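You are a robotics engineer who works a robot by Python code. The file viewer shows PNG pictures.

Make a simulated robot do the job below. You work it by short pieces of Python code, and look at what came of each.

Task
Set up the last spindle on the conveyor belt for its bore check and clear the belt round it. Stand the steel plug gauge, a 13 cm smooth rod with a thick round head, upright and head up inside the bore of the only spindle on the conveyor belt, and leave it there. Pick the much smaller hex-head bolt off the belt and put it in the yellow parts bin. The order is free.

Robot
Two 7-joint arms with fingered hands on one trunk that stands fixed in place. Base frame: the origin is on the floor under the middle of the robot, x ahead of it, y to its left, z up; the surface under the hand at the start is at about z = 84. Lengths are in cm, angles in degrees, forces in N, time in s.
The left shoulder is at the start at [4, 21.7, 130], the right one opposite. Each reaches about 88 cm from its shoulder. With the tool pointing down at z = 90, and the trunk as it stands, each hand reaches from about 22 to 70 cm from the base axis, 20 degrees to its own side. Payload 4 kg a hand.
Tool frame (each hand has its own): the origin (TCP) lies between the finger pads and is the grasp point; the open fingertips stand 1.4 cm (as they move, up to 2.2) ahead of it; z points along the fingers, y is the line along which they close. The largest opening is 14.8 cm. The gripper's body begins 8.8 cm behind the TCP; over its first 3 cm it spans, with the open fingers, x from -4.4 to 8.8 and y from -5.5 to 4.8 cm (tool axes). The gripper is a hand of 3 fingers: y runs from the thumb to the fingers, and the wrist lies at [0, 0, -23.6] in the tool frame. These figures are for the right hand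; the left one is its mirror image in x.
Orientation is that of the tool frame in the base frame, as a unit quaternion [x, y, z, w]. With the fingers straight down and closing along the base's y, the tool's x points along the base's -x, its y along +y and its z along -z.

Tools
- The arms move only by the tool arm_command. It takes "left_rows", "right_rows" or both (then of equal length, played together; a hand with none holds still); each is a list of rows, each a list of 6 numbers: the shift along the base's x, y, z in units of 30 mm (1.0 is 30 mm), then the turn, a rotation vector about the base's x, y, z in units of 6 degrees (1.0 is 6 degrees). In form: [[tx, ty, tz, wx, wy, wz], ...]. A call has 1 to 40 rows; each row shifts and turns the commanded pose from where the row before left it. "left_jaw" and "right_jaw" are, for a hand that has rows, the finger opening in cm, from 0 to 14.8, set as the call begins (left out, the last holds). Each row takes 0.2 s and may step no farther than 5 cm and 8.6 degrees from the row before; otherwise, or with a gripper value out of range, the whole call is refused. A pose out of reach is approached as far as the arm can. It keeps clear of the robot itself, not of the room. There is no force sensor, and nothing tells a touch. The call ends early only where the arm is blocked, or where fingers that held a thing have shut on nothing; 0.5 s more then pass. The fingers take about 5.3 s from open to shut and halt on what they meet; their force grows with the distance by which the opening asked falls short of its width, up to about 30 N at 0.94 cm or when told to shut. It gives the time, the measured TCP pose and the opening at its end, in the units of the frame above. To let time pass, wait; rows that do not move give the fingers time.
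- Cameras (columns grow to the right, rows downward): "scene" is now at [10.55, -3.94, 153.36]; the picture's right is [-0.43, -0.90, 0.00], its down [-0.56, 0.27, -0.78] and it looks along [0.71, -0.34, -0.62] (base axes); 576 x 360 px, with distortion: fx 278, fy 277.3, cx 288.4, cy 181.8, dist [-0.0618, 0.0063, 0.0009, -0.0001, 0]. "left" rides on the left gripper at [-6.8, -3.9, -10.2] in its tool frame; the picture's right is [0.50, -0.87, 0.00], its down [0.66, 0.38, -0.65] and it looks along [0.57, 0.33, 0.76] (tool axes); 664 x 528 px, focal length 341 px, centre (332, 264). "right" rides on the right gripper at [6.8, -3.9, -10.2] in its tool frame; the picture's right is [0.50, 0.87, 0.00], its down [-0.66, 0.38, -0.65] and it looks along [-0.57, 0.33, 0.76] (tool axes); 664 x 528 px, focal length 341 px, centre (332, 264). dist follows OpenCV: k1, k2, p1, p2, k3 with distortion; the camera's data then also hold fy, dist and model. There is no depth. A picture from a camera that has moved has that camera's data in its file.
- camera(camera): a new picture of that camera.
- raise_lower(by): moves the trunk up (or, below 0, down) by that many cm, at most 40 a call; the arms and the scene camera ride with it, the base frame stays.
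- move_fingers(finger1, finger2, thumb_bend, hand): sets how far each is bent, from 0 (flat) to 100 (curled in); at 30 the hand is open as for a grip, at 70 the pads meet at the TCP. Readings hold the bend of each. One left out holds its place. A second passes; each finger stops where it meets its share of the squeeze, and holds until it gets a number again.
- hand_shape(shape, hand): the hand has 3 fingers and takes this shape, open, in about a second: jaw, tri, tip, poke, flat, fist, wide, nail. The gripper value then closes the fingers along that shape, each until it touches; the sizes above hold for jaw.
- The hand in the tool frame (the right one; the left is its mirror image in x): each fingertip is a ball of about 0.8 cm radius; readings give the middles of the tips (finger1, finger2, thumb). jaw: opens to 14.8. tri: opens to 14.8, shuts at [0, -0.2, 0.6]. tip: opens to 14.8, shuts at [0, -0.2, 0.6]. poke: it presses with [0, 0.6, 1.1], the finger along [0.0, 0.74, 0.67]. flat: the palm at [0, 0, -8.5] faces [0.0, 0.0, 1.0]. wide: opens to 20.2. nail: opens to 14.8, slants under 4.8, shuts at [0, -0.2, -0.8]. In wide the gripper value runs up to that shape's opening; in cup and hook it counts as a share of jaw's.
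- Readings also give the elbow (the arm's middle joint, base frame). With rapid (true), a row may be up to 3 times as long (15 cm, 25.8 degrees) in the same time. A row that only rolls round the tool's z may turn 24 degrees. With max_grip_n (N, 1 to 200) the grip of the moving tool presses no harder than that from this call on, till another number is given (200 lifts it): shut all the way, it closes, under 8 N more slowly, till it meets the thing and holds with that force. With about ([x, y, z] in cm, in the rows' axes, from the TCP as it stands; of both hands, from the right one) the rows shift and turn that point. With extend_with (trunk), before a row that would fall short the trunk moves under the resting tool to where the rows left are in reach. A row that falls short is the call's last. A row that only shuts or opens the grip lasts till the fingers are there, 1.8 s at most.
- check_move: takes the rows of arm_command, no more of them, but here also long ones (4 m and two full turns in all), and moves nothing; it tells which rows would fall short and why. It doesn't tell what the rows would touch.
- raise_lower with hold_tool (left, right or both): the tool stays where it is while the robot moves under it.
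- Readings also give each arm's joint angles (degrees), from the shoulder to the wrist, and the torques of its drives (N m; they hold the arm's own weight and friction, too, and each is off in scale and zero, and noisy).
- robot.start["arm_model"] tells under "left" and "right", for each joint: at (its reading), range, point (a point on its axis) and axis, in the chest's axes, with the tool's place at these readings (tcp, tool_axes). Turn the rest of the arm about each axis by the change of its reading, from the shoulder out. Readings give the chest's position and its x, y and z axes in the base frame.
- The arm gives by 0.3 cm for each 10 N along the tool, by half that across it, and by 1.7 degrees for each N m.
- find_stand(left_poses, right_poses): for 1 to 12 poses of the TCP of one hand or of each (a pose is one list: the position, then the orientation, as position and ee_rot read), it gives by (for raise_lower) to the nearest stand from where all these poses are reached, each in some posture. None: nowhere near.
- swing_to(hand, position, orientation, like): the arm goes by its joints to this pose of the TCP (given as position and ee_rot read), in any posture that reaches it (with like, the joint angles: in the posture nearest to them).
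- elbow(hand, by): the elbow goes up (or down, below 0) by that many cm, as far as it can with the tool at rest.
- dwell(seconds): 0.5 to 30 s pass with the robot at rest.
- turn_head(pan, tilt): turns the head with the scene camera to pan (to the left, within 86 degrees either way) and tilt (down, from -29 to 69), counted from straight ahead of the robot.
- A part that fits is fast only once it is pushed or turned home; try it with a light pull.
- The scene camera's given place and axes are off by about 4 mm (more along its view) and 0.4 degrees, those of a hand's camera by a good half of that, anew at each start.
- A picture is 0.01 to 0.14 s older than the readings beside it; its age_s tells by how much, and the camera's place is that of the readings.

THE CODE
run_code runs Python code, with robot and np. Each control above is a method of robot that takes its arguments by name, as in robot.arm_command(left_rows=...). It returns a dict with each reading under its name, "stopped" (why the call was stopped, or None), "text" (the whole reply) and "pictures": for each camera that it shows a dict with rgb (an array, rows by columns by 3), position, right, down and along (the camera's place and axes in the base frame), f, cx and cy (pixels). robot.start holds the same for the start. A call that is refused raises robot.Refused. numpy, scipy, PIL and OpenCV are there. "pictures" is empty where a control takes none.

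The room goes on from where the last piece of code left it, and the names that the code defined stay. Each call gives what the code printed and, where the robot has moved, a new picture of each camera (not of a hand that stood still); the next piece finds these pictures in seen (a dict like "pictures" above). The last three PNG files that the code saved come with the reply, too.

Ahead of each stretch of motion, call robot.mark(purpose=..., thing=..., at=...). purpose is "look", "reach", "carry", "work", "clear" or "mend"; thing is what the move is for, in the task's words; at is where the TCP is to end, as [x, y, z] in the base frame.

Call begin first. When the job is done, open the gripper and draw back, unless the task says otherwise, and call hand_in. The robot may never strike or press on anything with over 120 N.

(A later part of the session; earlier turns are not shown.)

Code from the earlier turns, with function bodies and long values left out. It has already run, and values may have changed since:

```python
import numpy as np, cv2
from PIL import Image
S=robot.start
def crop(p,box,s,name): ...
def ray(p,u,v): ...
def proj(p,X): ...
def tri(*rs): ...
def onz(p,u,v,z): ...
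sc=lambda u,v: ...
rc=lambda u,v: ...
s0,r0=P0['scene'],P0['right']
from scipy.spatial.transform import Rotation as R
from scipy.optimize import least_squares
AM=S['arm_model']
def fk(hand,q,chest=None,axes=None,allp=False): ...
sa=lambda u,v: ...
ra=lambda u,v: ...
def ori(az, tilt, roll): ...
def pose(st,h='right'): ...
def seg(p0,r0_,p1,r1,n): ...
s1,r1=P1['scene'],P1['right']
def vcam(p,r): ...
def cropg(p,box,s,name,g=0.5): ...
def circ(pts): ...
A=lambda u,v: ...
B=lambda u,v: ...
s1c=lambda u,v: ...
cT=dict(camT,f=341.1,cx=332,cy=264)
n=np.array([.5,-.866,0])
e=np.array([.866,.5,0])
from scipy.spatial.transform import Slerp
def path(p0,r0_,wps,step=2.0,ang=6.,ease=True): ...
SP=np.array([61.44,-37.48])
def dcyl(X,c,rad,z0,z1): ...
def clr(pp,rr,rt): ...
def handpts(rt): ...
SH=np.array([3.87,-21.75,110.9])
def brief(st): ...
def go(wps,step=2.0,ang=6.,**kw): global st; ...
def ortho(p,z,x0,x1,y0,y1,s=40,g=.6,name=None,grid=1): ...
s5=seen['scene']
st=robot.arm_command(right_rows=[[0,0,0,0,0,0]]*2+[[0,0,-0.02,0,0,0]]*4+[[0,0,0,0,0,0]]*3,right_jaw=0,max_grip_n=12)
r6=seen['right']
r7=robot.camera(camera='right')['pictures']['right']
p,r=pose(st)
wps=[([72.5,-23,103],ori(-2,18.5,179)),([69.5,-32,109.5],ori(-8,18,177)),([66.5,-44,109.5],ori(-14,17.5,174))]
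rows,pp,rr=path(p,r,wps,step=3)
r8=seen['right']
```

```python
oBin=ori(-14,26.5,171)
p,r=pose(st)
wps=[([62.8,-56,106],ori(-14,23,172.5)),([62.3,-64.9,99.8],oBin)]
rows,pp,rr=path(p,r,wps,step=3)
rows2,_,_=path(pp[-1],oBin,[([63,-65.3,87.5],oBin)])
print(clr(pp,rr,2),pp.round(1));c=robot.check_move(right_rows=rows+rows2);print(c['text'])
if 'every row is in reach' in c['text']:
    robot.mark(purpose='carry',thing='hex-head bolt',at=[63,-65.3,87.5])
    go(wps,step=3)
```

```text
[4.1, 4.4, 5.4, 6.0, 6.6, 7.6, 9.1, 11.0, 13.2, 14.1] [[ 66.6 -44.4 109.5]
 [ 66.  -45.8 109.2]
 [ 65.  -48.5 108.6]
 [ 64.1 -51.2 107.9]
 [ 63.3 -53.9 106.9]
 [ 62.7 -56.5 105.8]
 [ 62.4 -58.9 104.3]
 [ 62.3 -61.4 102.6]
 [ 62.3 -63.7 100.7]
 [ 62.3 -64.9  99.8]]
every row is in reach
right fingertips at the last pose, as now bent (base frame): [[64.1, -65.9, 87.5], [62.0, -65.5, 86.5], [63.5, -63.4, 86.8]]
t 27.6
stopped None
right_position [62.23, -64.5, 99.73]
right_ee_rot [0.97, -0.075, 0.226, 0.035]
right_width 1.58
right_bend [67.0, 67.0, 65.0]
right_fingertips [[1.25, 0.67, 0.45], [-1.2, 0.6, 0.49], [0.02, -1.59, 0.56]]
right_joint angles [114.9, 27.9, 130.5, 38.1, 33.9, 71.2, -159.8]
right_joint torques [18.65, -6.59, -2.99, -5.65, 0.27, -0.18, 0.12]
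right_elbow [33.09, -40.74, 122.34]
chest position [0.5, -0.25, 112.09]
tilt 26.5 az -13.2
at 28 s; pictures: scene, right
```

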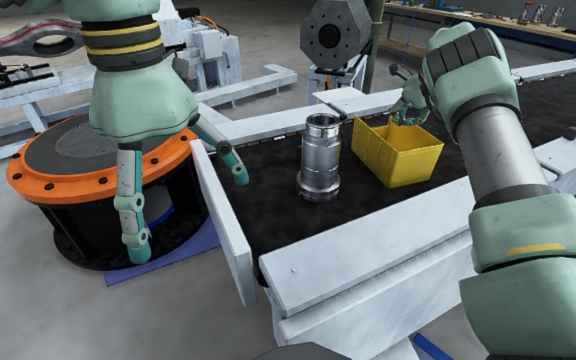

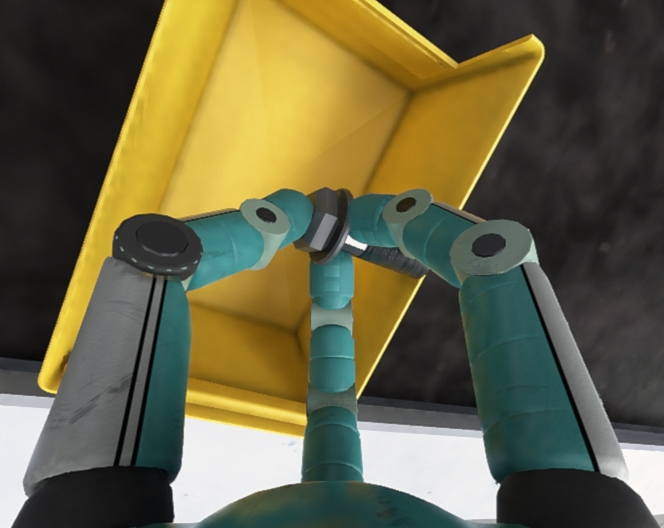

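```python
r9=seen['right'];s9=seen['scene']
for uv in [(166,0),(100,190),(39,385),(535,37),(544,52),(470,195),(360,395),(190,406),(300,425)]: print(uv,onz(r9,*uv,96))
for z in (84.3,85,86): print(z,onz(r9,414,92,z),onz(r9,295,332,z))
print(tri(ray(r9,414,92),ray(r0,122,189)),tri(ray(r9,414,92),ray(r8,523,187)),tri(ray(r9,295,332),ray(r8,417,323)))
crop(s9,(340,15,560,205),5,'a.png')
```

```text
(166, 0) [ 68.64 -56.77  96.  ]
(100, 190) [ 61.23 -55.64  96.  ]
(39, 385) [ 51.84 -54.46  96.  ]
(535, 37) [ 73.68 -72.2   96.  ]
(544, 52) [ 73.33 -73.02  96.  ]
(470, 195) [ 65.91 -72.16  96.  ]
(360, 395) [ 53.1  -70.26  96.  ]
(190, 406) [ 51.37 -61.02  96.  ]
(300, 425) [ 50.67 -67.22  96.  ]
84.3 [ 72.92 -72.24  84.3 ] [ 50.59 -68.82  84.3 ]
85 [ 72.71 -71.94  85.  ] [ 50.94 -68.6   85.  ]
86 [ 72.4  -71.51  86.  ] [ 51.45 -68.29  86.  ]
(array([ 73.24, -72.71,  83.31]), [0.04, 0.04]) (array([ 72.51, -71.75,  85.27]), [0.12, 0.12]) (array([ 50.9 , -68.61,  84.99]), [0.03, 0.03])
at 28 s; pictures: a.png
```

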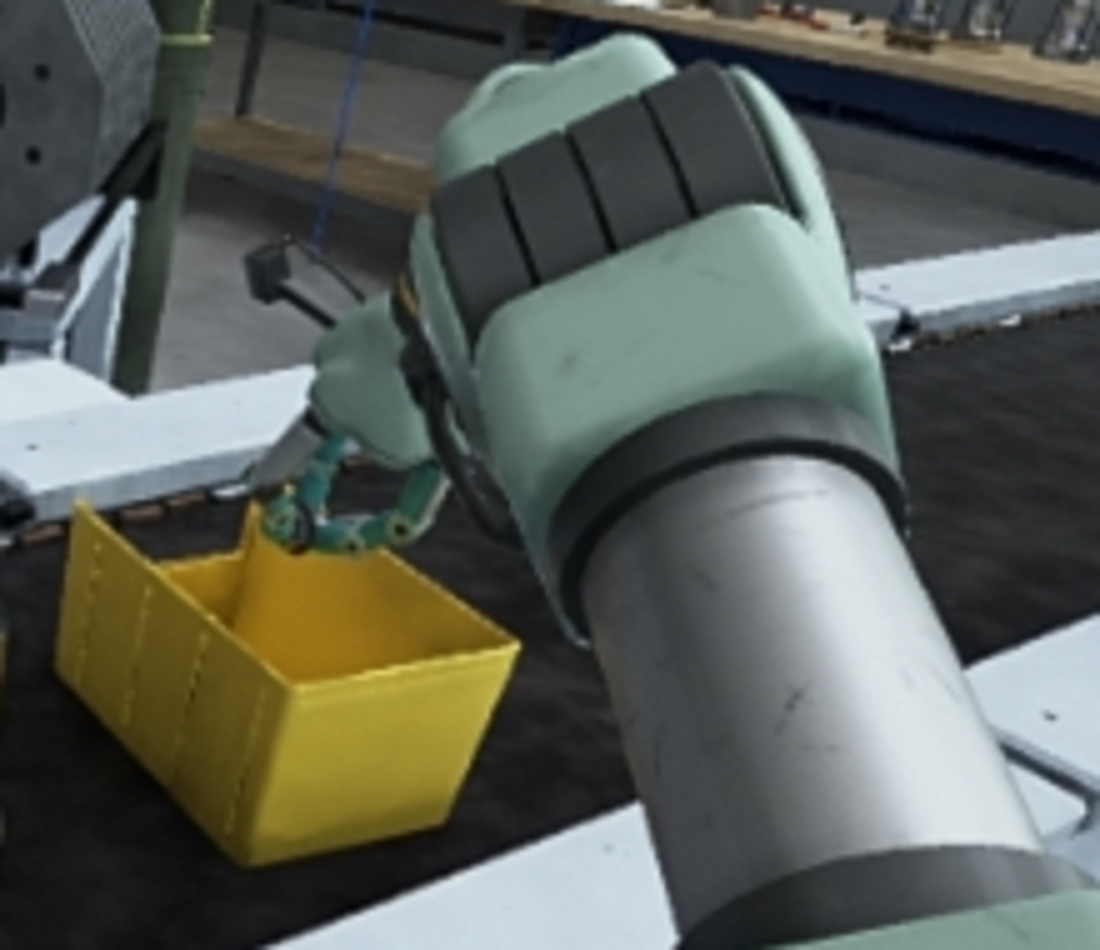

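```python
p,r=pose(st)
robot.mark(purpose='carry',thing='hex-head bolt',at=[63,-64.85,87.8])
if go([([63,-64.85,87.8],r)],step=1.6):
    robot.mark(purpose='clear',thing='hex-head bolt',at=[63,-64.85,87.8])
    st=robot.arm_command(right_rows=[[0]*6],right_jaw=4.0);brief(st)
```

```text
t 30.3
stopped None
right_position [63.0, -64.76, 87.87]
right_ee_rot [0.97, -0.075, 0.226, 0.035]
right_width 1.58
right_bend [67.0, 67.0, 65.0]
right_fingertips [[1.25, 0.67, 0.45], [-1.2, 0.6, 0.49], [0.02, -1.59, 0.56]]
right_joint angles [100.4, 29.0, 131.8, 36.2, 49.5, 62.9, -162.5]
right_joint torques [19.54, -2.29, -3.19, -4.8, 0.22, -0.24, 0.07]
right_elbow [34.85, -41.35, 114.27]
chest position [0.51, -0.25, 112.07]
tilt 26.5 az -13.2
t 31.5
stopped None
right_position [62.98, -64.7, 87.79]
right_ee_rot [0.971, -0.076, 0.226, 0.036]
right_width 4.02
right_bend [59.0, 60.0, 59.0]
right_fingertips [[2.4, 1.36, 0.58], [-2.33, 1.31, 0.5], [-0.03, -2.8, 0.61]]
right_joint angles [100.1, 29.1, 131.7, 35.7, 49.4, 63.0, -162.1]
right_joint torques [18.88, -2.29, -3.18, -4.37, 0.2, -0.21, 0.03]
right_elbow [34.72, -41.21, 114.61]
chest position [0.5, -0.24, 112.07]
tilt 26.4 az -13.5
at 32 s; pictures: scene, right
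```

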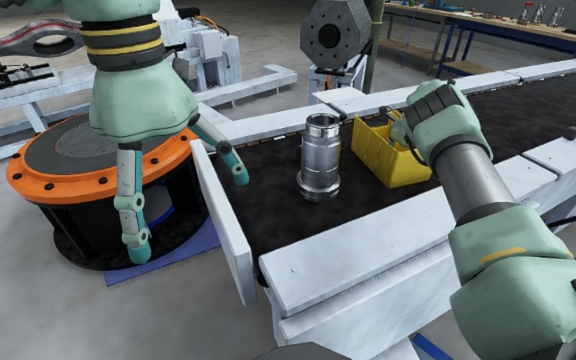

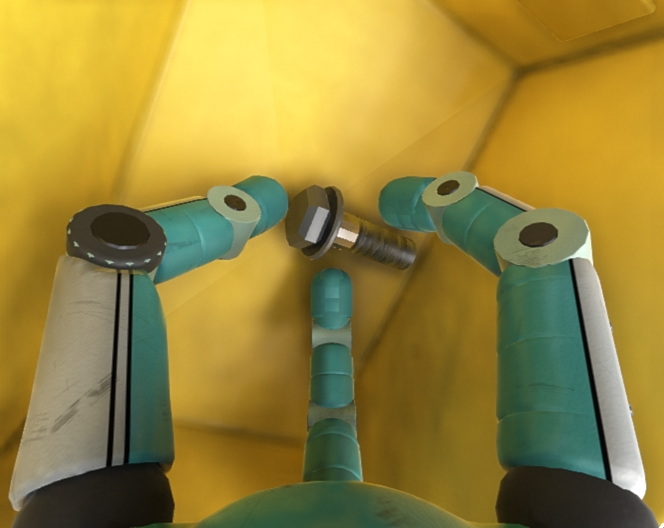

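```python
r10=seen['right'];s10=seen['scene']
def skel(pic,q,chest,box,s,name,hand='right'):
    pos,rot,pts=fk(hand,q,chest,allp=True)
    im=np.array(Image.fromarray(pic['rgb']).crop(box).resize(((box[2]-box[0])*s,(box[3]-box[1])*s),Image.BICUBIC))
    P=np.vstack([pts[2:],pos]);uv=(proj(pic,P)-box[:2])*s
    for i,u in enumerate(uv):
        d=(P[i]-pic['position'])@pic['along']
        cv2.circle(im,tuple(int(x) for x in u),4,(255,0,0),-1)
        if i in(1,3): cv2.circle(im,tuple(int(x) for x in u),int(5*278/d*s),(255,0,0),1)
        if i: cv2.line(im,tuple(int(x) for x in uv[i-1]),tuple(int(x) for x in u),(255,0,0))
    Image.fromarray(im).save(name)
skel(s0,S['right_joint angles'],S['chest position'],(280,-80,600,200),3,'a.png')
skel(s10,st['right_joint angles'],st['chest position'],(340,50,540,220),5,'b.png')
skel(s5,[104.3,-11.8,140.0,40.2,31.2,65.8,-125.5],[0.63,-0.07,112.0],(190,40,390,210),5,'c.png')
```

```text
at 32 s; pictures: a.png, b.png, c.png
```

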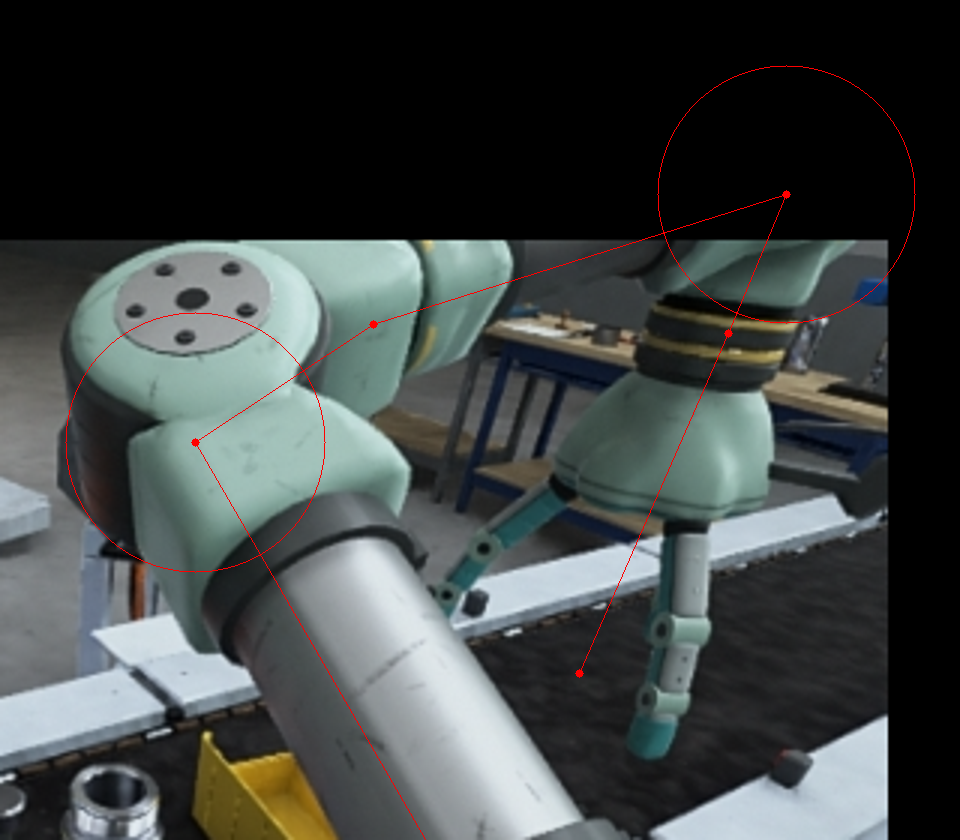

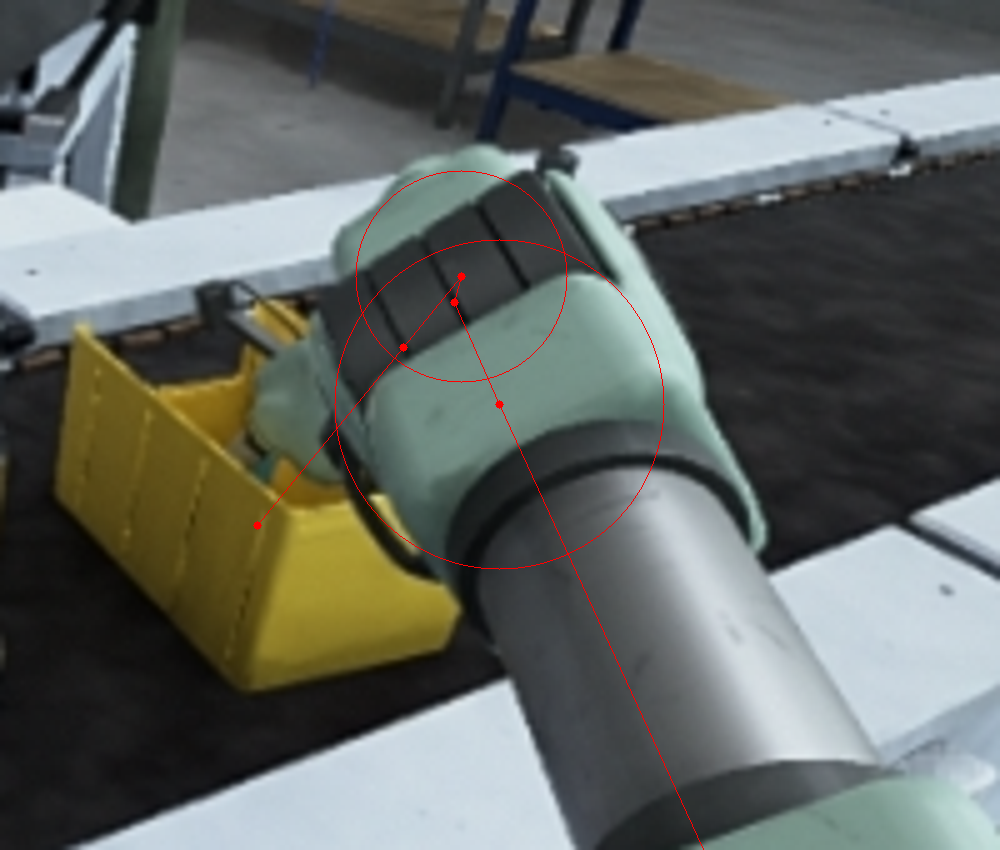

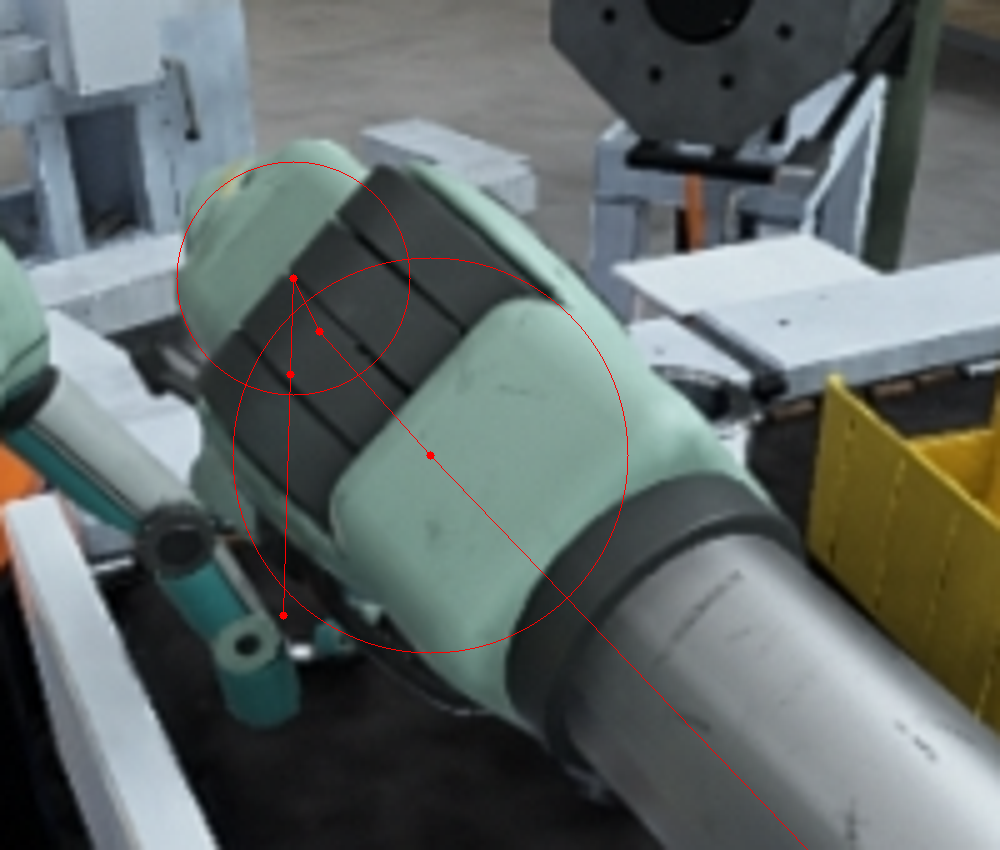

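```python
robot.mark(purpose='look',thing='spindle',at=[63,-64.8,87.8])
st=robot.turn_head(pan=-14,tilt=15)
s11=robot.camera(camera='scene')['pictures']['scene']
skel(s11,st['left_joint angles'],st['chest position'],(0,0,330,360),3,'a.png','left')
print(st['left_joint angles'],st['right_position'])
```

```text
[122.3, 10.5, -84.5, 95.8, -97.8, 119.7, -41.7] [62.97, -64.7, 87.79]
at 33 s; pictures: scene, a.png
```

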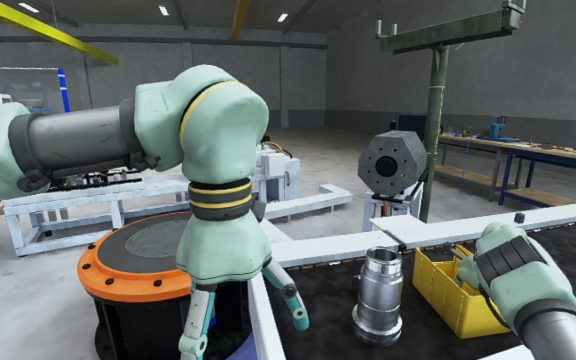

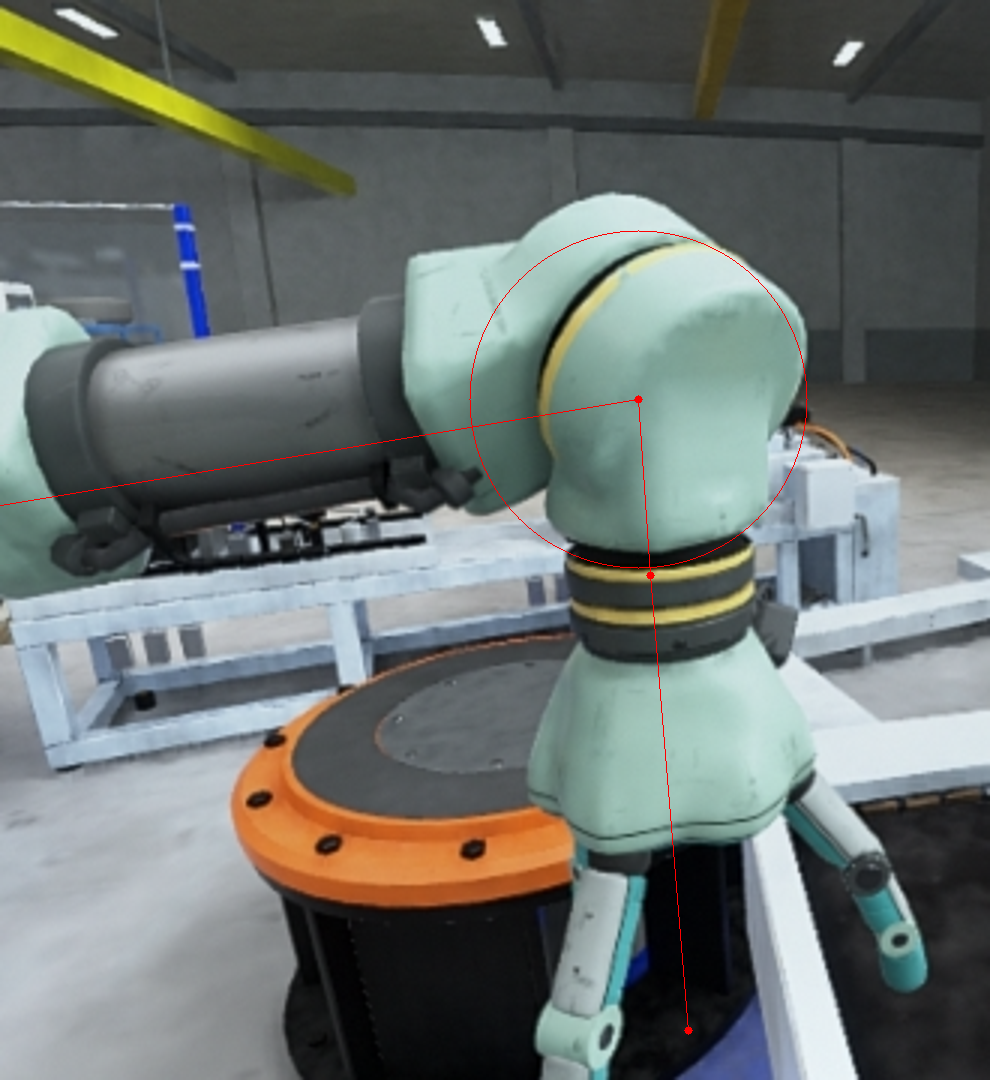

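```python
CH=np.array([0.55,-0.18,112.05]);OFF=np.array([0.25,0,0.6])
def fk2(q,dz=0):
    pos,rot,pts=fk('right',q,CH+[0,0,dz],allp=True);return pos+OFF,rot,pts+OFF*np.linspace(0,1,7)[:,None]
def axis6(q):
    m=AM['right'];Rm=np.eye(3)
    for i in range(5):
        a=np.array(m['axis'][i]);Rm=Rm@R.from_rotvec(a/np.linalg.norm(a)*np.radians(q[i]-m['at'][i])).as_matrix()
    return -Rm@np.array(m['axis'][5])
lim=np.array(AM['right']['range'])
def ik(p_,r_,q0,dz=0,w=1e-3,q3=None):
    def f(q):
        a,b,_=fk2(q,dz)
        return np.r_[a-p_,np.degrees((R.from_matrix(b)*r_.inv()).as_rotvec())*.4,w*(q-q0),0 if q3 is None else .1*(q[2]-q3)]
    s=least_squares(f,np.clip(q0,lim[:,0]+.1,lim[:,1]-.1),bounds=(lim[:,0],lim[:,1]));return s.x,np.linalg.norm(s.fun[:6])
qnow=np.array(st['right_joint angles']);print(fk2(qnow)[0],st['right_position'])
RT=[1.55,3.47,5.66,7.03]
def fingerpts(rt):
    pts=[];rt=np.broadcast_to(rt,3)
    for a,t in zip((30,150,270),rt):
        e=np.array([np.cos(np.radians(a)),np.sin(np.radians(a)),0]);z=np.array([0,0,1])
        I=lambda v:np.interp(t,RT,v)
        ch=[(t,.57,.85),(I([3.29,5.22,6.9,7.78]),I([-.88,-.96,-1.3,-1.62]),1),(I([4.78,6.13,7,7.19]),I([-4,-4.32,-4.88,-5]),1.2),(3.7,-9,1.2)]
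        for i in range(3):
            for f in np.linspace(0,1,5):
                v=np.array(ch[i])*(1-f)+np.array(ch[i+1])*f;pts.append(np.r_[e*v[0]+z*v[1],v[2]])
        pts.append(np.r_[e*3.2+z*-10.3,2])
    pts+= [[6.8,-3.9,-11,2.2],[5,-2.9,-12,1.5],[0,0,-12,3.9],[0,0,-15,3],[0,0,-17.5,3],[0,0,-20.5,3.6]]
    return np.array(pts)
def armpts(q,dz=0):
    _,_,P=fk2(q,dz);a=axis6(q);W=P[5]
    o=[np.r_[W+3*a,4.7],np.r_[W-2*a,4.0],np.r_[P[3],6.8],np.r_[P[4],5.5]]
    for f in np.linspace(.15,.85,6): o.append(np.r_[P[4]*(1-f)+W*f+a,4.3])
    for f in np.linspace(.15,.85,4): o.append(np.r_[P[2]*(1-f)+P[3]*f,6])
    return np.array(o)
def dspin(X): return np.minimum.reduce([dcyl(X,SP,4.2,84,105.1),dcyl(X,SP,4.9,84,100.8),dcyl(X,SP,6.2,84,89.8)])
def dbox(X,c,h,ang=0):
    Y=np.abs(R.from_euler('z',-ang,degrees=True).apply(X-c))-h
    return np.linalg.norm(np.maximum(Y,0),axis=1)+np.minimum(Y.max(1),0)
dbin=lambda X:dbox(X,np.array([62.4,-63.9,90]),np.array([11.8,7.7,6.1]),-8.5)
drail=lambda X:np.minimum(dbox(X,np.array([36,-100,60]),np.array([8,86.4,28.4])),dbox(X,np.array([68,-10.4,80]),np.array([24.5,1.6,10.4])))
def clear(p_,r_,rt,q=None,dz=0):
    H=fingerpts(rt);X=p_+r_.apply(H[:,:3]);rad=H[:,3]
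    o=dict(hs=(dspin(X)-rad).min(),hb=(dbin(X)-rad).min(),belt=(X[:,2]-rad).min()-84.2)
    if q is not None:
        A_=armpts(q,dz);o.update(a_s=(dspin(A_[:,:3])-A_[:,3]).min(),ab=(dbin(A_[:,:3])-A_[:,3]).min(),ar=(drail(A_[:,:3])-A_[:,3]).min())
    return {k:round(float(v),1) for k,v in o.items()}
Hc=np.array([74.65,-41.55,87.17]);Tp=np.array([76.1,-51.35,85.58])
def grasp(Hc,Tp,alpha,beta):
    u=(Hc-Tp)/np.linalg.norm(Hc-Tp);h=np.cross(u,[0,0,1]);h/=np.linalg.norm(h);v=np.cross(h,u)
    b=np.radians(beta);a=np.radians(alpha-90)
    z0=-v*np.cos(b)+h*np.sin(b);x=h*np.cos(b)+v*np.sin(b)
    z=z0*np.cos(a)+u*np.sin(a);y=np.cross(z,x)
    Rg=R.from_matrix(np.c_[x,y,z]);pin=Hc-0.75*u
    return pin-Rg.apply([0,1.3,0.57]),Rg
for al in (92,96,100,104):
  for be in (29,31,33,35):
    pg,Rg=grasp(Hc,Tp,al,be);q,err=ik(pg,Rg,qnow)
    print(al,be,np.linalg.norm(pg-23.6*Rg.apply([0,0,1])-SH).round(1),q.round(),round(err,2),clear(pg,Rg,2.4,q),clear(pg+Rg.apply([.8,0,-.4]),Rg,4))
```

```text
[ 62.82044772 -64.76048318  87.74904697] [62.97, -64.7, 87.79]
92 29 64.8 [  91.   19.  136.   13.   50.   78. -155.] 0.0 {'hs': 1.1, 'hb': 9.1, 'belt': 1.0, 'a_s': 1.0, 'ab': 9.2, 'ar': 14.5} {'hs': 1.5, 'hb': 9.3, 'belt': 0.9}
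92 31 64.2 [  96.   16.  140.   27.   52.   71. -162.] 0.0 {'hs': 0.8, 'hb': 9.0, 'belt': 1.0, 'a_s': 1.0, 'ab': 8.8, 'ar': 17.3} {'hs': 1.2, 'hb': 9.1, 'belt': 0.9}
92 33 63.6 [  98.   15.  143.   34.   55.   67. -166.] 0.0 {'hs': 0.6, 'hb': 8.9, 'belt': 0.9, 'a_s': 0.9, 'ab': 8.4, 'ar': 18.7} {'hs': 1.0, 'hb': 9.0, 'belt': 0.8}
92 35 63.0 [ 100.   15.  145.   39.   57.   64. -170.] 0.0 {'hs': 0.3, 'hb': 8.8, 'belt': 0.8, 'a_s': 0.9, 'ab': 8.0, 'ar': 18.3} {'hs': 0.7, 'hb': 8.9, 'belt': 0.7}
96 29 65.7 [  90.   21.  133.   11.   55.   81. -157.] 0.64 {'hs': 1.7, 'hb': 8.3, 'belt': 1.0, 'a_s': 1.7, 'ab': 8.1, 'ar': 13.8} {'hs': 2.2, 'hb': 8.4, 'belt': 0.9}
96 31 65.1 [  90.   21.  137.   11.   54.   80. -158.] 0.2 {'hs': 1.4, 'hb': 8.2, 'belt': 1.0, 'a_s': 1.9, 'ab': 7.6, 'ar': 13.6} {'hs': 1.9, 'hb': 8.3, 'belt': 0.8}
96 33 64.5 [  94.   19.  142.   23.   54.   75. -164.] 0.0 {'hs': 1.1, 'hb': 8.1, 'belt': 0.9, 'a_s': 1.9, 'ab': 7.2, 'ar': 16.0} {'hs': 1.6, 'hb': 8.1, 'belt': 0.7}
96 35 63.9 [  97.   18.  145.   30.   56.   71. -169.] 0.0 {'hs': 0.8, 'hb': 8.0, 'belt': 0.8, 'a_s': 2.0, 'ab': 6.7, 'ar': 17.6} {'hs': 1.3, 'hb': 8.0, 'belt': 0.6}
100 29 66.7 [  89.   22.  130.   11.   61.   84. -161.] 1.34 {'hs': 2.1, 'hb': 7.4, 'belt': 1.0, 'a_s': 2.5, 'ab': 7.2, 'ar': 13.6} {'hs': 2.6, 'hb': 7.5, 'belt': 0.8}
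100 31 66.1 [  89.   22.  136.   11.   58.   82. -161.] 0.91 {'hs': 1.8, 'hb': 7.3, 'belt': 1.0, 'a_s': 2.7, 'ab': 6.6, 'ar': 13.4} {'hs': 2.3, 'hb': 7.4, 'belt': 0.8}
100 33 65.5 [  89.   23.  139.   11.   57.   81. -162.] 0.48 {'hs': 1.5, 'hb': 7.2, 'belt': 0.9, 'a_s': 3.0, 'ab': 6.1, 'ar': 13.1} {'hs': 2.0, 'hb': 7.3, 'belt': 0.7}
100 35 64.9 [  89.   23.  142.   11.   56.   80. -163.] 0.07 {'hs': 1.3, 'hb': 6.8, 'belt': 0.7, 'a_s': 3.3, 'ab': 5.5, 'ar': 12.9} {'hs': 1.7, 'hb': 7.2, 'belt': 0.6}
104 29 67.8 [  89.   23.  130.   11.   63.   86. -163.] 2.07 {'hs': 2.6, 'hb': 6.6, 'belt': 1.0, 'a_s': 3.3, 'ab': 6.3, 'ar': 13.3} {'hs': 3.1, 'hb': 6.7, 'belt': 0.8}
104 31 67.2 [  89.   23.  135.   11.   61.   85. -164.] 1.65 {'hs': 2.3, 'hb': 6.4, 'belt': 0.9, 'a_s': 3.6, 'ab': 5.7, 'ar': 13.1} {'hs': 2.8, 'hb': 6.6, 'belt': 0.7}
104 33 66.6 [  88.   24.  140.   11.   58.   83. -165.] 1.25 {'hs': 2.1, 'hb': 6.0, 'belt': 0.8, 'a_s': 3.9, 'ab': 5.1, 'ar': 12.9} {'hs': 2.5, 'hb': 6.4, 'belt': 0.6}
104 35 66.0 [  88.   24.  140.   11.   60.   83. -166.] 0.85 {'hs': 1.8, 'hb': 5.6, 'belt': 0.7, 'a_s': 4.1, 'ab': 4.6, 'ar': 12.6} {'hs': 2.3, 'hb': 6.2, 'belt': 0.5}
at 33 s; pictures: none, as the robot has not moved
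```

```python
def ring(z,a,b,rho,n=36):
    t=np.linspace(0,2*np.pi,n,endpoint=False)+1e-3
    return np.c_[np.sign(np.cos(t))*(a-rho)+rho*np.cos(t),np.sign(np.sin(t))*(b-rho)+rho*np.sin(t),np.full(n,z)]
BODY=np.vstack([ring(*v) for v in [(-8.8,4.2,4.6,2.6),(-10,4.4,4.8,2.6),(-11,4.3,4.6,2.6),(-12,4.0,4.3,2.6),(-13.5,3.4,3.6,2.6),(-15,2.8,2.9,2.7),(-16.5,2.8,2.8,2.8),(-18,2.8,2.8,2.8),(-19,3.3,3.3,3.2),(-21,3.4,3.4,3.2)]])
def over(pic,P,box,s,name,g=1):
    im=np.array(Image.fromarray((255*(pic['rgb']/255.)**g).astype(np.uint8)).crop(box).resize(((box[2]-box[0])*s,(box[3]-box[1])*s),Image.BICUBIC))
    for u in (proj(pic,P)-box[:2])*s: cv2.circle(im,tuple(int(x) for x in u),1,(255,0,0),-1)
    Image.fromarray(im).save(name)
pl,rl=pose(st,'left');over(s11,pl+rl.apply(BODY),(160,140,300,300),6,'a.png')
p_,r_=pose(S);over(s0,p_+r_.apply(BODY),(450,0,576,110),8,'b.png')
SPM=np.vstack([ring(z,a,a,a,60) for z,a in [(105.1,4.1),(102,4.1),(100.3,4.85),(94,4.85),(89,6.1),(86,6.1)]])+[*SP,0]
over(s1,SPM,(285,105,355,210),9,'c.png',.7)
```

```text
at 33 s; pictures: a.png, b.png, c.png
```

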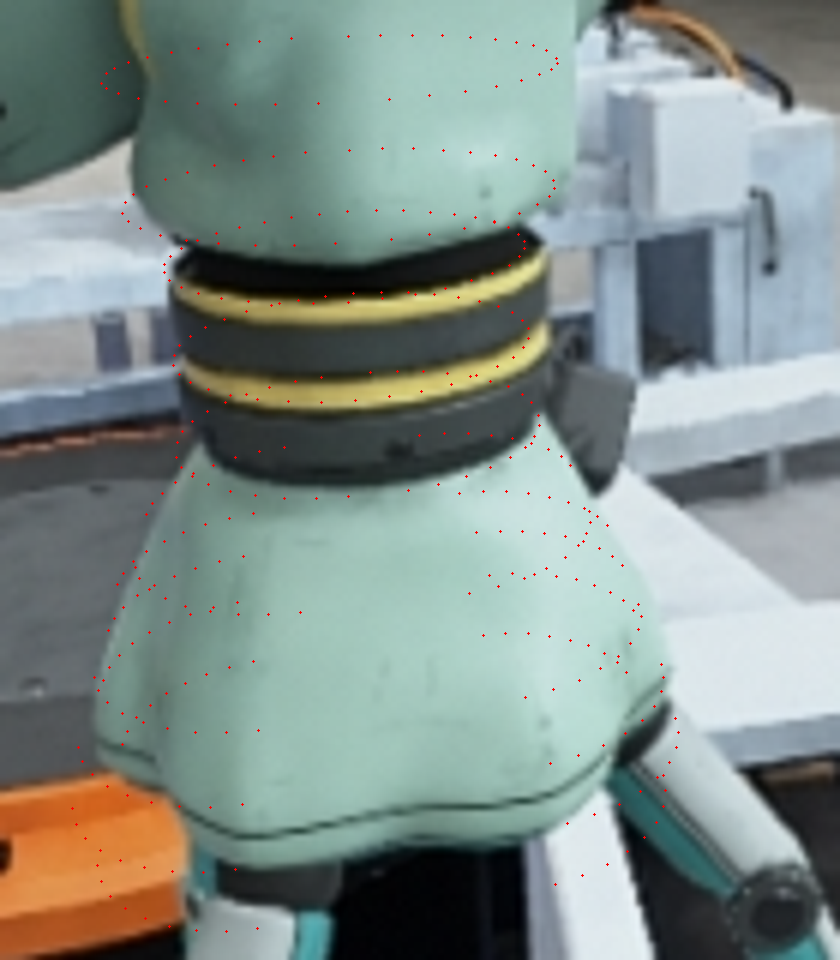

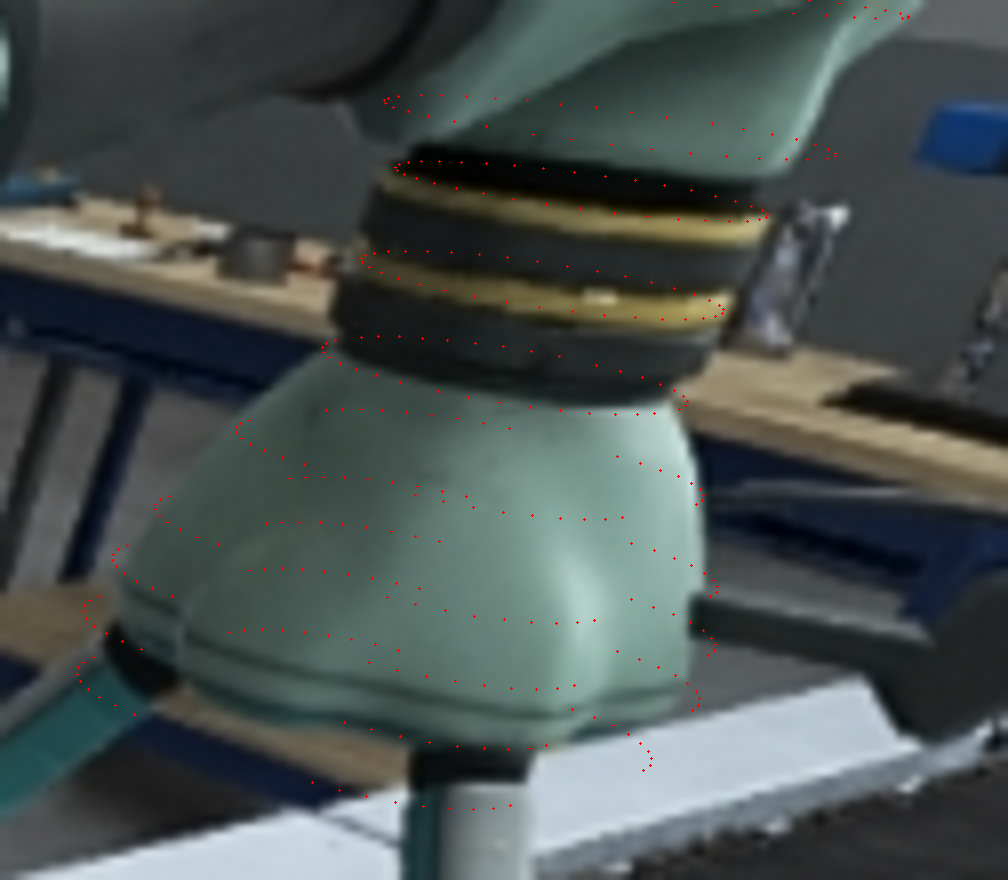

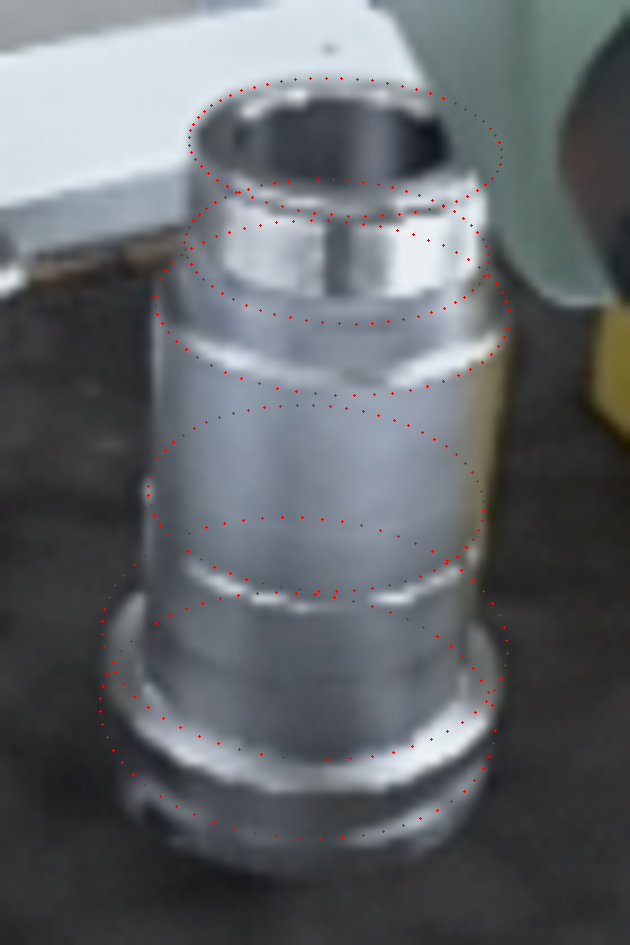

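```python
BODY=np.vstack([ring(*v) for v in [(-9.5,4.2,4.6,2.6),(-10.2,4.4,4.8,2.6),(-11,4.3,4.7,2.6),(-12,4.0,4.3,2.6),(-13.5,3.4,3.6,2.6),(-15,2.9,2.9,2.7),(-16.5,2.9,2.9,2.8),(-18,2.9,2.9,2.8),(-19,3.3,3.3,3.2),(-21,3.4,3.4,3.2)]])
def hpts(rt):
    F=fingerpts(rt);F=np.vstack([F[0:15],F[16:31],F[32:47],F[48:50]]);return np.vstack([F,np.c_[BODY,np.zeros(len(BODY))]])
def clear(p_,r_,rt,q=None,dz=0):
    H=hpts(rt);X=p_+r_.apply(H[:,:3]);rad=H[:,3]
    o=dict(hs=(dspin(X)-rad).min(),hb=(dbin(X)-rad).min(),belt=(X[:,2]-rad).min()-84.2)
    if q is not None:
        A_=armpts(q,dz);o.update(a_s=(dspin(A_[:,:3])-A_[:,3]).min(),ab=(dbin(A_[:,:3])-A_[:,3]).min(),ar=(drail(A_[:,:3])-A_[:,3]).min())
    return {k:round(float(v),1) for k,v in o.items()}
from scipy.optimize import brentq
for al in (92,96,100,104,108,112):
    def reach(be):
        pg,Rg=grasp(Hc,Tp,al,be);return np.linalg.norm(pg-23.6*Rg.apply([0,0,1])-SH)-64.3
    be=brentq(reach,20,70);pg,Rg=grasp(Hc,Tp,al,be);q,err=ik(pg,Rg,qnow)
    H=hpts(2.4);i=np.argmin(dspin(pg+Rg.apply(H[:,:3]))-H[:,3])
    print(al,round(be,1),q.round(),round(err,2),clear(pg,Rg,2.4,q),H[i].round(1),clear(pg+Rg.apply([.8,0,-.4]),Rg,4))
```

```text
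92 30.7 [  96.   16.  140.   26.   52.   72. -161.] 0.0 {'hs': -0.2, 'hb': 8.4, 'belt': 1.0, 'a_s': 1.0, 'ab': 8.9, 'ar': 17.1} [ -3.4  -4.1 -11.    0. ] {'hs': 0.3, 'hb': 8.4, 'belt': 0.9}
96 33.7 [  95.   18.  143.   26.   54.   73. -166.] 0.0 {'hs': 0.0, 'hb': 7.7, 'belt': 0.9, 'a_s': 1.9, 'ab': 7.0, 'ar': 16.6} [ -3.4  -4.1 -11.    0. ] {'hs': 0.4, 'hb': 7.6, 'belt': 0.7}
100 37.2 [  94.   21.  146.   25.   57.   75. -172.] 0.0 {'hs': 0.2, 'hb': 6.4, 'belt': 0.6, 'a_s': 3.2, 'ab': 5.0, 'ar': 16.0} [ -3.1  -4.5 -10.2   0. ] {'hs': 0.6, 'hb': 6.8, 'belt': 0.5}
104 41.5 [  88.   25.  147.   14.   61.   79. -172.] 0.34 {'hs': 0.5, 'hb': 4.5, 'belt': 0.3, 'a_s': 5.1, 'ab': 2.6, 'ar': 12.4} [ -3.1  -4.5 -10.2   0. ] {'hs': 0.8, 'hb': 4.9, 'belt': 0.0}
108 47.0 [  81.   29.  147.    2.   69.   81. -172.] 0.21 {'hs': 0.8, 'hb': 2.2, 'belt': -0.1, 'a_s': 6.5, 'ab': -0.1, 'ar': 8.6} [ -2.7  -4.6 -10.2   0. ] {'hs': 1.1, 'hb': 2.7, 'belt': -0.4}
112 54.6 [  80.   29.  147.    2.   75.   79. -172.] 2.8 {'hs': 0.8, 'hb': -0.2, 'belt': -0.6, 'a_s': 6.6, 'ab': -1.4, 'ar': 8.0} [-3.9 -3.3 -9.5  0. ] {'hs': 0.8, 'hb': -0.1, 'belt': -1.0}
at 33 s; pictures: none, as the robot has not moved
```

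```python
dh=(Tp-Hc)*[1,1,0];dh/=np.linalg.norm(dh)
for s_ in (3,4,5):
  for al in (82,86,90,94):
    def reach(be):
        pg,Rg=grasp(Hc+s_*dh,Tp+s_*dh,al,be);return np.linalg.norm(pg-23.6*Rg.apply([0,0,1])-SH)-64.15
    be=brentq(reach,20,70);pg,Rg=grasp(Hc+s_*dh,Tp+s_*dh,al,be);q,err=ik(pg,Rg,qnow)
    print(s_,al,round(be,1),q.round(),round(err,2),clear(pg,Rg,[3.3,3.3,8.5],q))
def upright(psi,al):
    a=np.radians(al-90);s=np.radians(psi)
    z=np.array([np.cos(s)*np.cos(a),np.sin(s)*np.cos(a),np.sin(a)]);x=np.array([np.sin(s),-np.cos(s),0]);return R.from_matrix(np.c_[x,np.cross(z,x),z])
pg,Rg=grasp(Hc+4*dh,Tp+4*dh,88,34);q0,_=ik(pg,Rg,qnow)
for psi in (-30,-15,0,15,30):
    Ru=upright(psi,88)
    _,pp,rr=path(pg,Rg,[(pg+[-.6,0,12],Rg),([70,-44,115],Slerp([0,1],R.concatenate([Rg,Ru]))(.5)),([61,-37.5,118],Ru),([61,-37.5,108.5],Ru)])
    q=q0;Q=[]
    for a,b in zip(pp,rr): q,err=ik(a,b,q);Q.append(np.r_[q,err])
    Q=np.array(Q);print(psi,Q.min(0).round(),Q.max(0).round(),q.round(),fk2(q)[2][3].round(),clear(pp[-1],Ru,2.4,q))
```

```text
3 82 29.8 [  96.   14.  135.   28.   51.   64. -155.] 0.0 {'hs': 1.0, 'hb': 7.3, 'belt': 0.6, 'a_s': 0.4, 'ab': 10.2, 'ar': 17.5}
3 86 32.2 [  96.   16.  138.   28.   53.   65. -159.] 0.0 {'hs': 1.1, 'hb': 6.5, 'belt': 0.5, 'a_s': 1.4, 'ab': 8.6, 'ar': 17.4}
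3 90 35.0 [  96.   18.  142.   28.   56.   67. -165.] 0.0 {'hs': 1.4, 'hb': 5.8, 'belt': 0.3, 'a_s': 2.5, 'ab': 6.9, 'ar': 17.0}
3 94 38.4 [  95.   21.  146.   27.   58.   68. -170.] 0.0 {'hs': 1.7, 'hb': 5.0, 'belt': 0.1, 'a_s': 3.8, 'ab': 5.0, 'ar': 16.5}
4 82 31.4 [  96.   15.  136.   28.   52.   63. -156.] 0.0 {'hs': 1.5, 'hb': 6.3, 'belt': 0.5, 'a_s': 0.9, 'ab': 9.2, 'ar': 17.4}
4 86 34.0 [  96.   17.  140.   28.   55.   64. -161.] 0.0 {'hs': 1.8, 'hb': 5.5, 'belt': 0.4, 'a_s': 2.0, 'ab': 7.6, 'ar': 17.2}
4 90 37.0 [  95.   20.  143.   28.   57.   65. -166.] 0.0 {'hs': 2.1, 'hb': 4.8, 'belt': 0.2, 'a_s': 3.2, 'ab': 5.9, 'ar': 16.8}
4 94 40.6 [  95.   22.  147.   27.   60.   67. -172.] 0.02 {'hs': 2.5, 'hb': 4.0, 'belt': -0.1, 'a_s': 4.7, 'ab': 4.0, 'ar': 16.2}
5 82 33.1 [  96.   16.  137.   28.   54.   61. -157.] 0.0 {'hs': 2.2, 'hb': 5.3, 'belt': 0.4, 'a_s': 1.5, 'ab': 8.3, 'ar': 17.2}
5 86 35.9 [  95.   18.  141.   28.   56.   63. -163.] 0.0 {'hs': 2.5, 'hb': 4.5, 'belt': 0.3, 'a_s': 2.7, 'ab': 6.7, 'ar': 17.0}
5 90 39.1 [  95.   21.  145.   27.   59.   64. -168.] 0.0 {'hs': 2.9, 'hb': 3.8, 'belt': 0.1, 'a_s': 4.1, 'ab': 5.0, 'ar': 16.5}
5 94 43.0 [  92.   24.  147.   23.   62.   67. -172.] 0.23 {'hs': 3.2, 'hb': 3.1, 'belt': -0.3, 'a_s': 5.7, 'ab': 3.0, 'ar': 14.8}
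-30 [  93.  -23.  135.   21.   48.   53. -172.    0.] [ 142.   19.  142.  126.  164.   78. -157.    3.] [ 125.  -23.  139.  126.  164.   78. -158.] [ 34.  -9. 129.] {'hs': 0.2, 'hb': 17.1, 'belt': 19.9, 'a_s': 16.0, 'ab': 26.6, 'ar': 16.6}
-15 [  93.  -14.  135.   21.   48.   58. -172.    0.] [ 147.   19.  147.  127.  153.   93. -160.    0.] [ 127.  -14.  145.  126.  153.   93. -172.] [ 34. -14. 131.] {'hs': 0.2, 'hb': 16.0, 'belt': 19.9, 'a_s': 15.4, 'ab': 24.3, 'ar': 15.8}
0 [  93.  -11.  133.   21.   48.   66. -172.    0.] [ 149.   19.  145.  124.  126.  113. -158.    0.] [ 121.  -11.  133.  123.  126.  113. -172.] [ 36. -17. 128.] {'hs': 0.2, 'hb': 15.1, 'belt': 19.9, 'a_s': 15.4, 'ab': 20.4, 'ar': 15.8}
15 [  93.  -12.  107.   21.   47.   68. -172.    0.] [ 149.   20.  147.  116.  104.  149. -154.    0.] [ 101.  -12.  107.  114.  104.  149. -172.] [ 40. -17. 117.] {'hs': 0.2, 'hb': 13.9, 'belt': 19.9, 'a_s': 15.3, 'ab': 16.5, 'ar': 15.8}
30 [  87.   17.  134.    2.   47.   68. -161.    0.] [ 109.   38.  140.   27.   97.  116. -118.   14.] [  87.   38.  135.    2.   97.  114. -131.] [ 31. -46. 108.] {'hs': 0.2, 'hb': 12.3, 'belt': 19.9, 'a_s': 16.0, 'ab': 5.6, 'ar': 12.6}
at 33 s; pictures: none, as the robot has not moved
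```

```python
def marg(q): return float(np.minimum(q-lim[:,0],lim[:,1]-q).min())
for dz in (0,10):
 for psi in (-35,-20,-5,10,25,40):
  Ru=upright(psi,89);out=[]
  for q3 in (60,80,100,120,140):
    for q5,q6,q7 in [(120,100,-150),(-60,-100,-40),(-150,90,-150)]:
        q,err=ik(np.array([61,-37.5,109]),Ru,np.array([100,10,q3,110,q5,q6,q7.]),dz,1e-4,q3)
        if err<.1 and abs(q[2]-q3)<3: out.append((q6>0,round(marg(q)),q.round().astype(int).tolist(),fk2(q,dz)[2][3].round().astype(int).tolist()))
  for b in (True,False):
    o=sorted([x for x in out if x[0]==b],key=lambda x:-x[1])
    print(dz,psi,o[:1])
for q5 in (-150,150):
    q,err=ik(pg,Rg,np.array([95,20,100,28,q5,-65,0.]),0,1e-4,100);print(q.round(),err)
```

```text
Traceback (most recent call last):
  File "code32", line 8
    q,err=ik(np.array([61,-37.5,109]),Ru,np.array([100,10,q3,110,q5,q6,q7.]),dz,1e-4,q3)
                                                                          ^
SyntaxError: invalid syntax
at 33 s; pictures: none, as the robot has not moved
```

```python
def marg(q): return float(np.minimum(q-lim[:,0],lim[:,1]-q).min())
for dz in (0,10):
 for psi in (-35,-20,-5,10,25):
  Ru=upright(psi,89);out=[]
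  for q3 in (60,80,100,120,140):
    for q5,q6,q7 in [(120,100,-150),(-60,-100,-40),(-150,90,-150)]:
        q,err=ik(np.array([61,-37.5,109]),Ru,np.array([100,10,q3,110,q5,q6,q7],float),dz,1e-4,q3)
        if err<.1 and abs(q[2]-q3)<3: out.append((bool(q[5]>0),round(marg(q)),q.round().astype(int).tolist(),fk2(q,dz)[2][3].round().astype(int).tolist()))
  for b in (True,False):
    o=sorted([x for x in out if x[0]==b],key=lambda x:-x[1])
    print(dz,psi,o[:1])
for q5 in (-150,150):
    q,err=ik(pg,Rg,np.array([95,20,100,28,q5,-65,0.]),0,1e-4,100);print(q.round(),err)
```

```text
0 -35 []
0 -35 []
0 -20 [(True, 1, [124, -22, 140, 126, 162, 86, -163], [34, -10, 128])]
0 -20 [(False, 1, [124, -22, 140, 126, 32, -86, 67], [34, -10, 128])]
0 -5 [(True, 2, [62, -21, 60, 125, 157, 107, -95], [36, -11, 96])]
0 -5 [(False, 7, [126, -9, 140, 125, 21, -105, 71], [35, -18, 131])]
0 10 [(True, 6, [78, -17, 80, 118, 136, 141, -133], [39, -14, 104])]
0 10 [(False, 13, [112, -10, 120, 118, 29, -133, 106], [38, -18, 123])]
0 25 [(True, 4, [61, -1, 60, 107, 160, 145, -112], [37, -24, 95])]
0 25 [(False, 13, [112, -1, 120, 106, 29, -151, 115], [39, -24, 124])]
10 -35 []
10 -35 []
10 -20 []
10 -20 [(False, 1, [107, -22, 140, 121, 47, -95, 73], [38, -10, 129])]
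10 -5 [(True, 1, [94, -22, 120, 120, 150, 116, -155], [39, -11, 122])]
10 -5 [(False, 7, [108, -10, 140, 120, 39, -118, 81], [39, -17, 130])]
10 10 [(True, 6, [78, -17, 100, 114, 138, 140, -152], [39, -14, 114])]
10 10 [(False, 12, [46, -11, 60, 114, 73, -111, 156], [31, -17, 97])]
10 25 [(True, 10, [63, -7, 80, 103, 144, 154, -143], [37, -20, 105])]
10 25 [(False, 8, [47, -1, 60, 103, 93, -126, 164], [32, -23, 97])]
[ 87.  16. 100.  21. -45. -79.  62.] 3.6349009562539077e-06
[ 90.   6. 104.  50.  97.  83. 172.] 3.2324324449482047
at 33 s; pictures: none, as the robot has not moved
```

```python
def longrows(p0,r0_,wps):
    rows=[]
    for w in wps:
        k=w[2] if len(w)>2 else 1
        rows+=seg(np.array(p0,float),r0_,w[0],w[1],k);p0,r0_=np.array(w[0],float),w[1]
    return rows
pg,Rg=grasp(Hc+4*dh,Tp+4*dh,87,34.8)
p,r=pose(st)
pre=[([62.3,-64.6,100],r),(pg+[-1.2,0,14],Rg,2),(pg,Rg),(pg+[-.8,0,12],Rg)]
for psi in (-25,-15,-5,5,15,25,35):
    Ru=upright(psi,87)
    w=pre+[([70,-44,115],Slerp([0,1],R.concatenate([Rg,Ru]))(.5),5),([61,-37.5,118],Ru,5),([61,-37.5,108.5],Ru,5)]
    print(psi,robot.check_move(right_rows=longrows(p,r,w))['text'][:330].replace('\n',' '))
```

```text
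-25 every row is in reach right fingertips at the last pose, as now bent (base frame): [[60.5, -40.0, 107.1], [62.5, -35.7, 107.1], [61.7, -38.0, 111.3]]
-15 every row is in reach right fingertips at the last pose, as now bent (base frame): [[60.9, -40.1, 107.1], [62.1, -35.4, 107.1], [61.8, -37.8, 111.3]]
-5 every row is in reach right fingertips at the last pose, as now bent (base frame): [[61.4, -40.1, 107.1], [61.7, -35.3, 107.1], [61.8, -37.7, 111.3]]
5 every row is in reach right fingertips at the last pose, as now bent (base frame): [[61.8, -40.0, 107.1], [61.3, -35.2, 107.1], [61.8, -37.6, 111.3]]
15 every row is in reach right fingertips at the last pose, as now bent (base frame): [[62.2, -39.8, 107.1], [60.8, -35.2, 107.1], [61.8, -37.5, 111.3]]
25 every row is in reach right fingertips at the last pose, as now bent (base frame): [[62.5, -39.6, 107.1], [60.4, -35.3, 107.1], [61.7, -37.3, 111.3]]
35 every row is in reach right fingertips at the last pose, as now bent (base frame): [[62.9, -39.3, 107.1], [60.0, -35.4, 107.1], [61.7, -37.2, 111.3]]
at 33 s; pictures: scene
```

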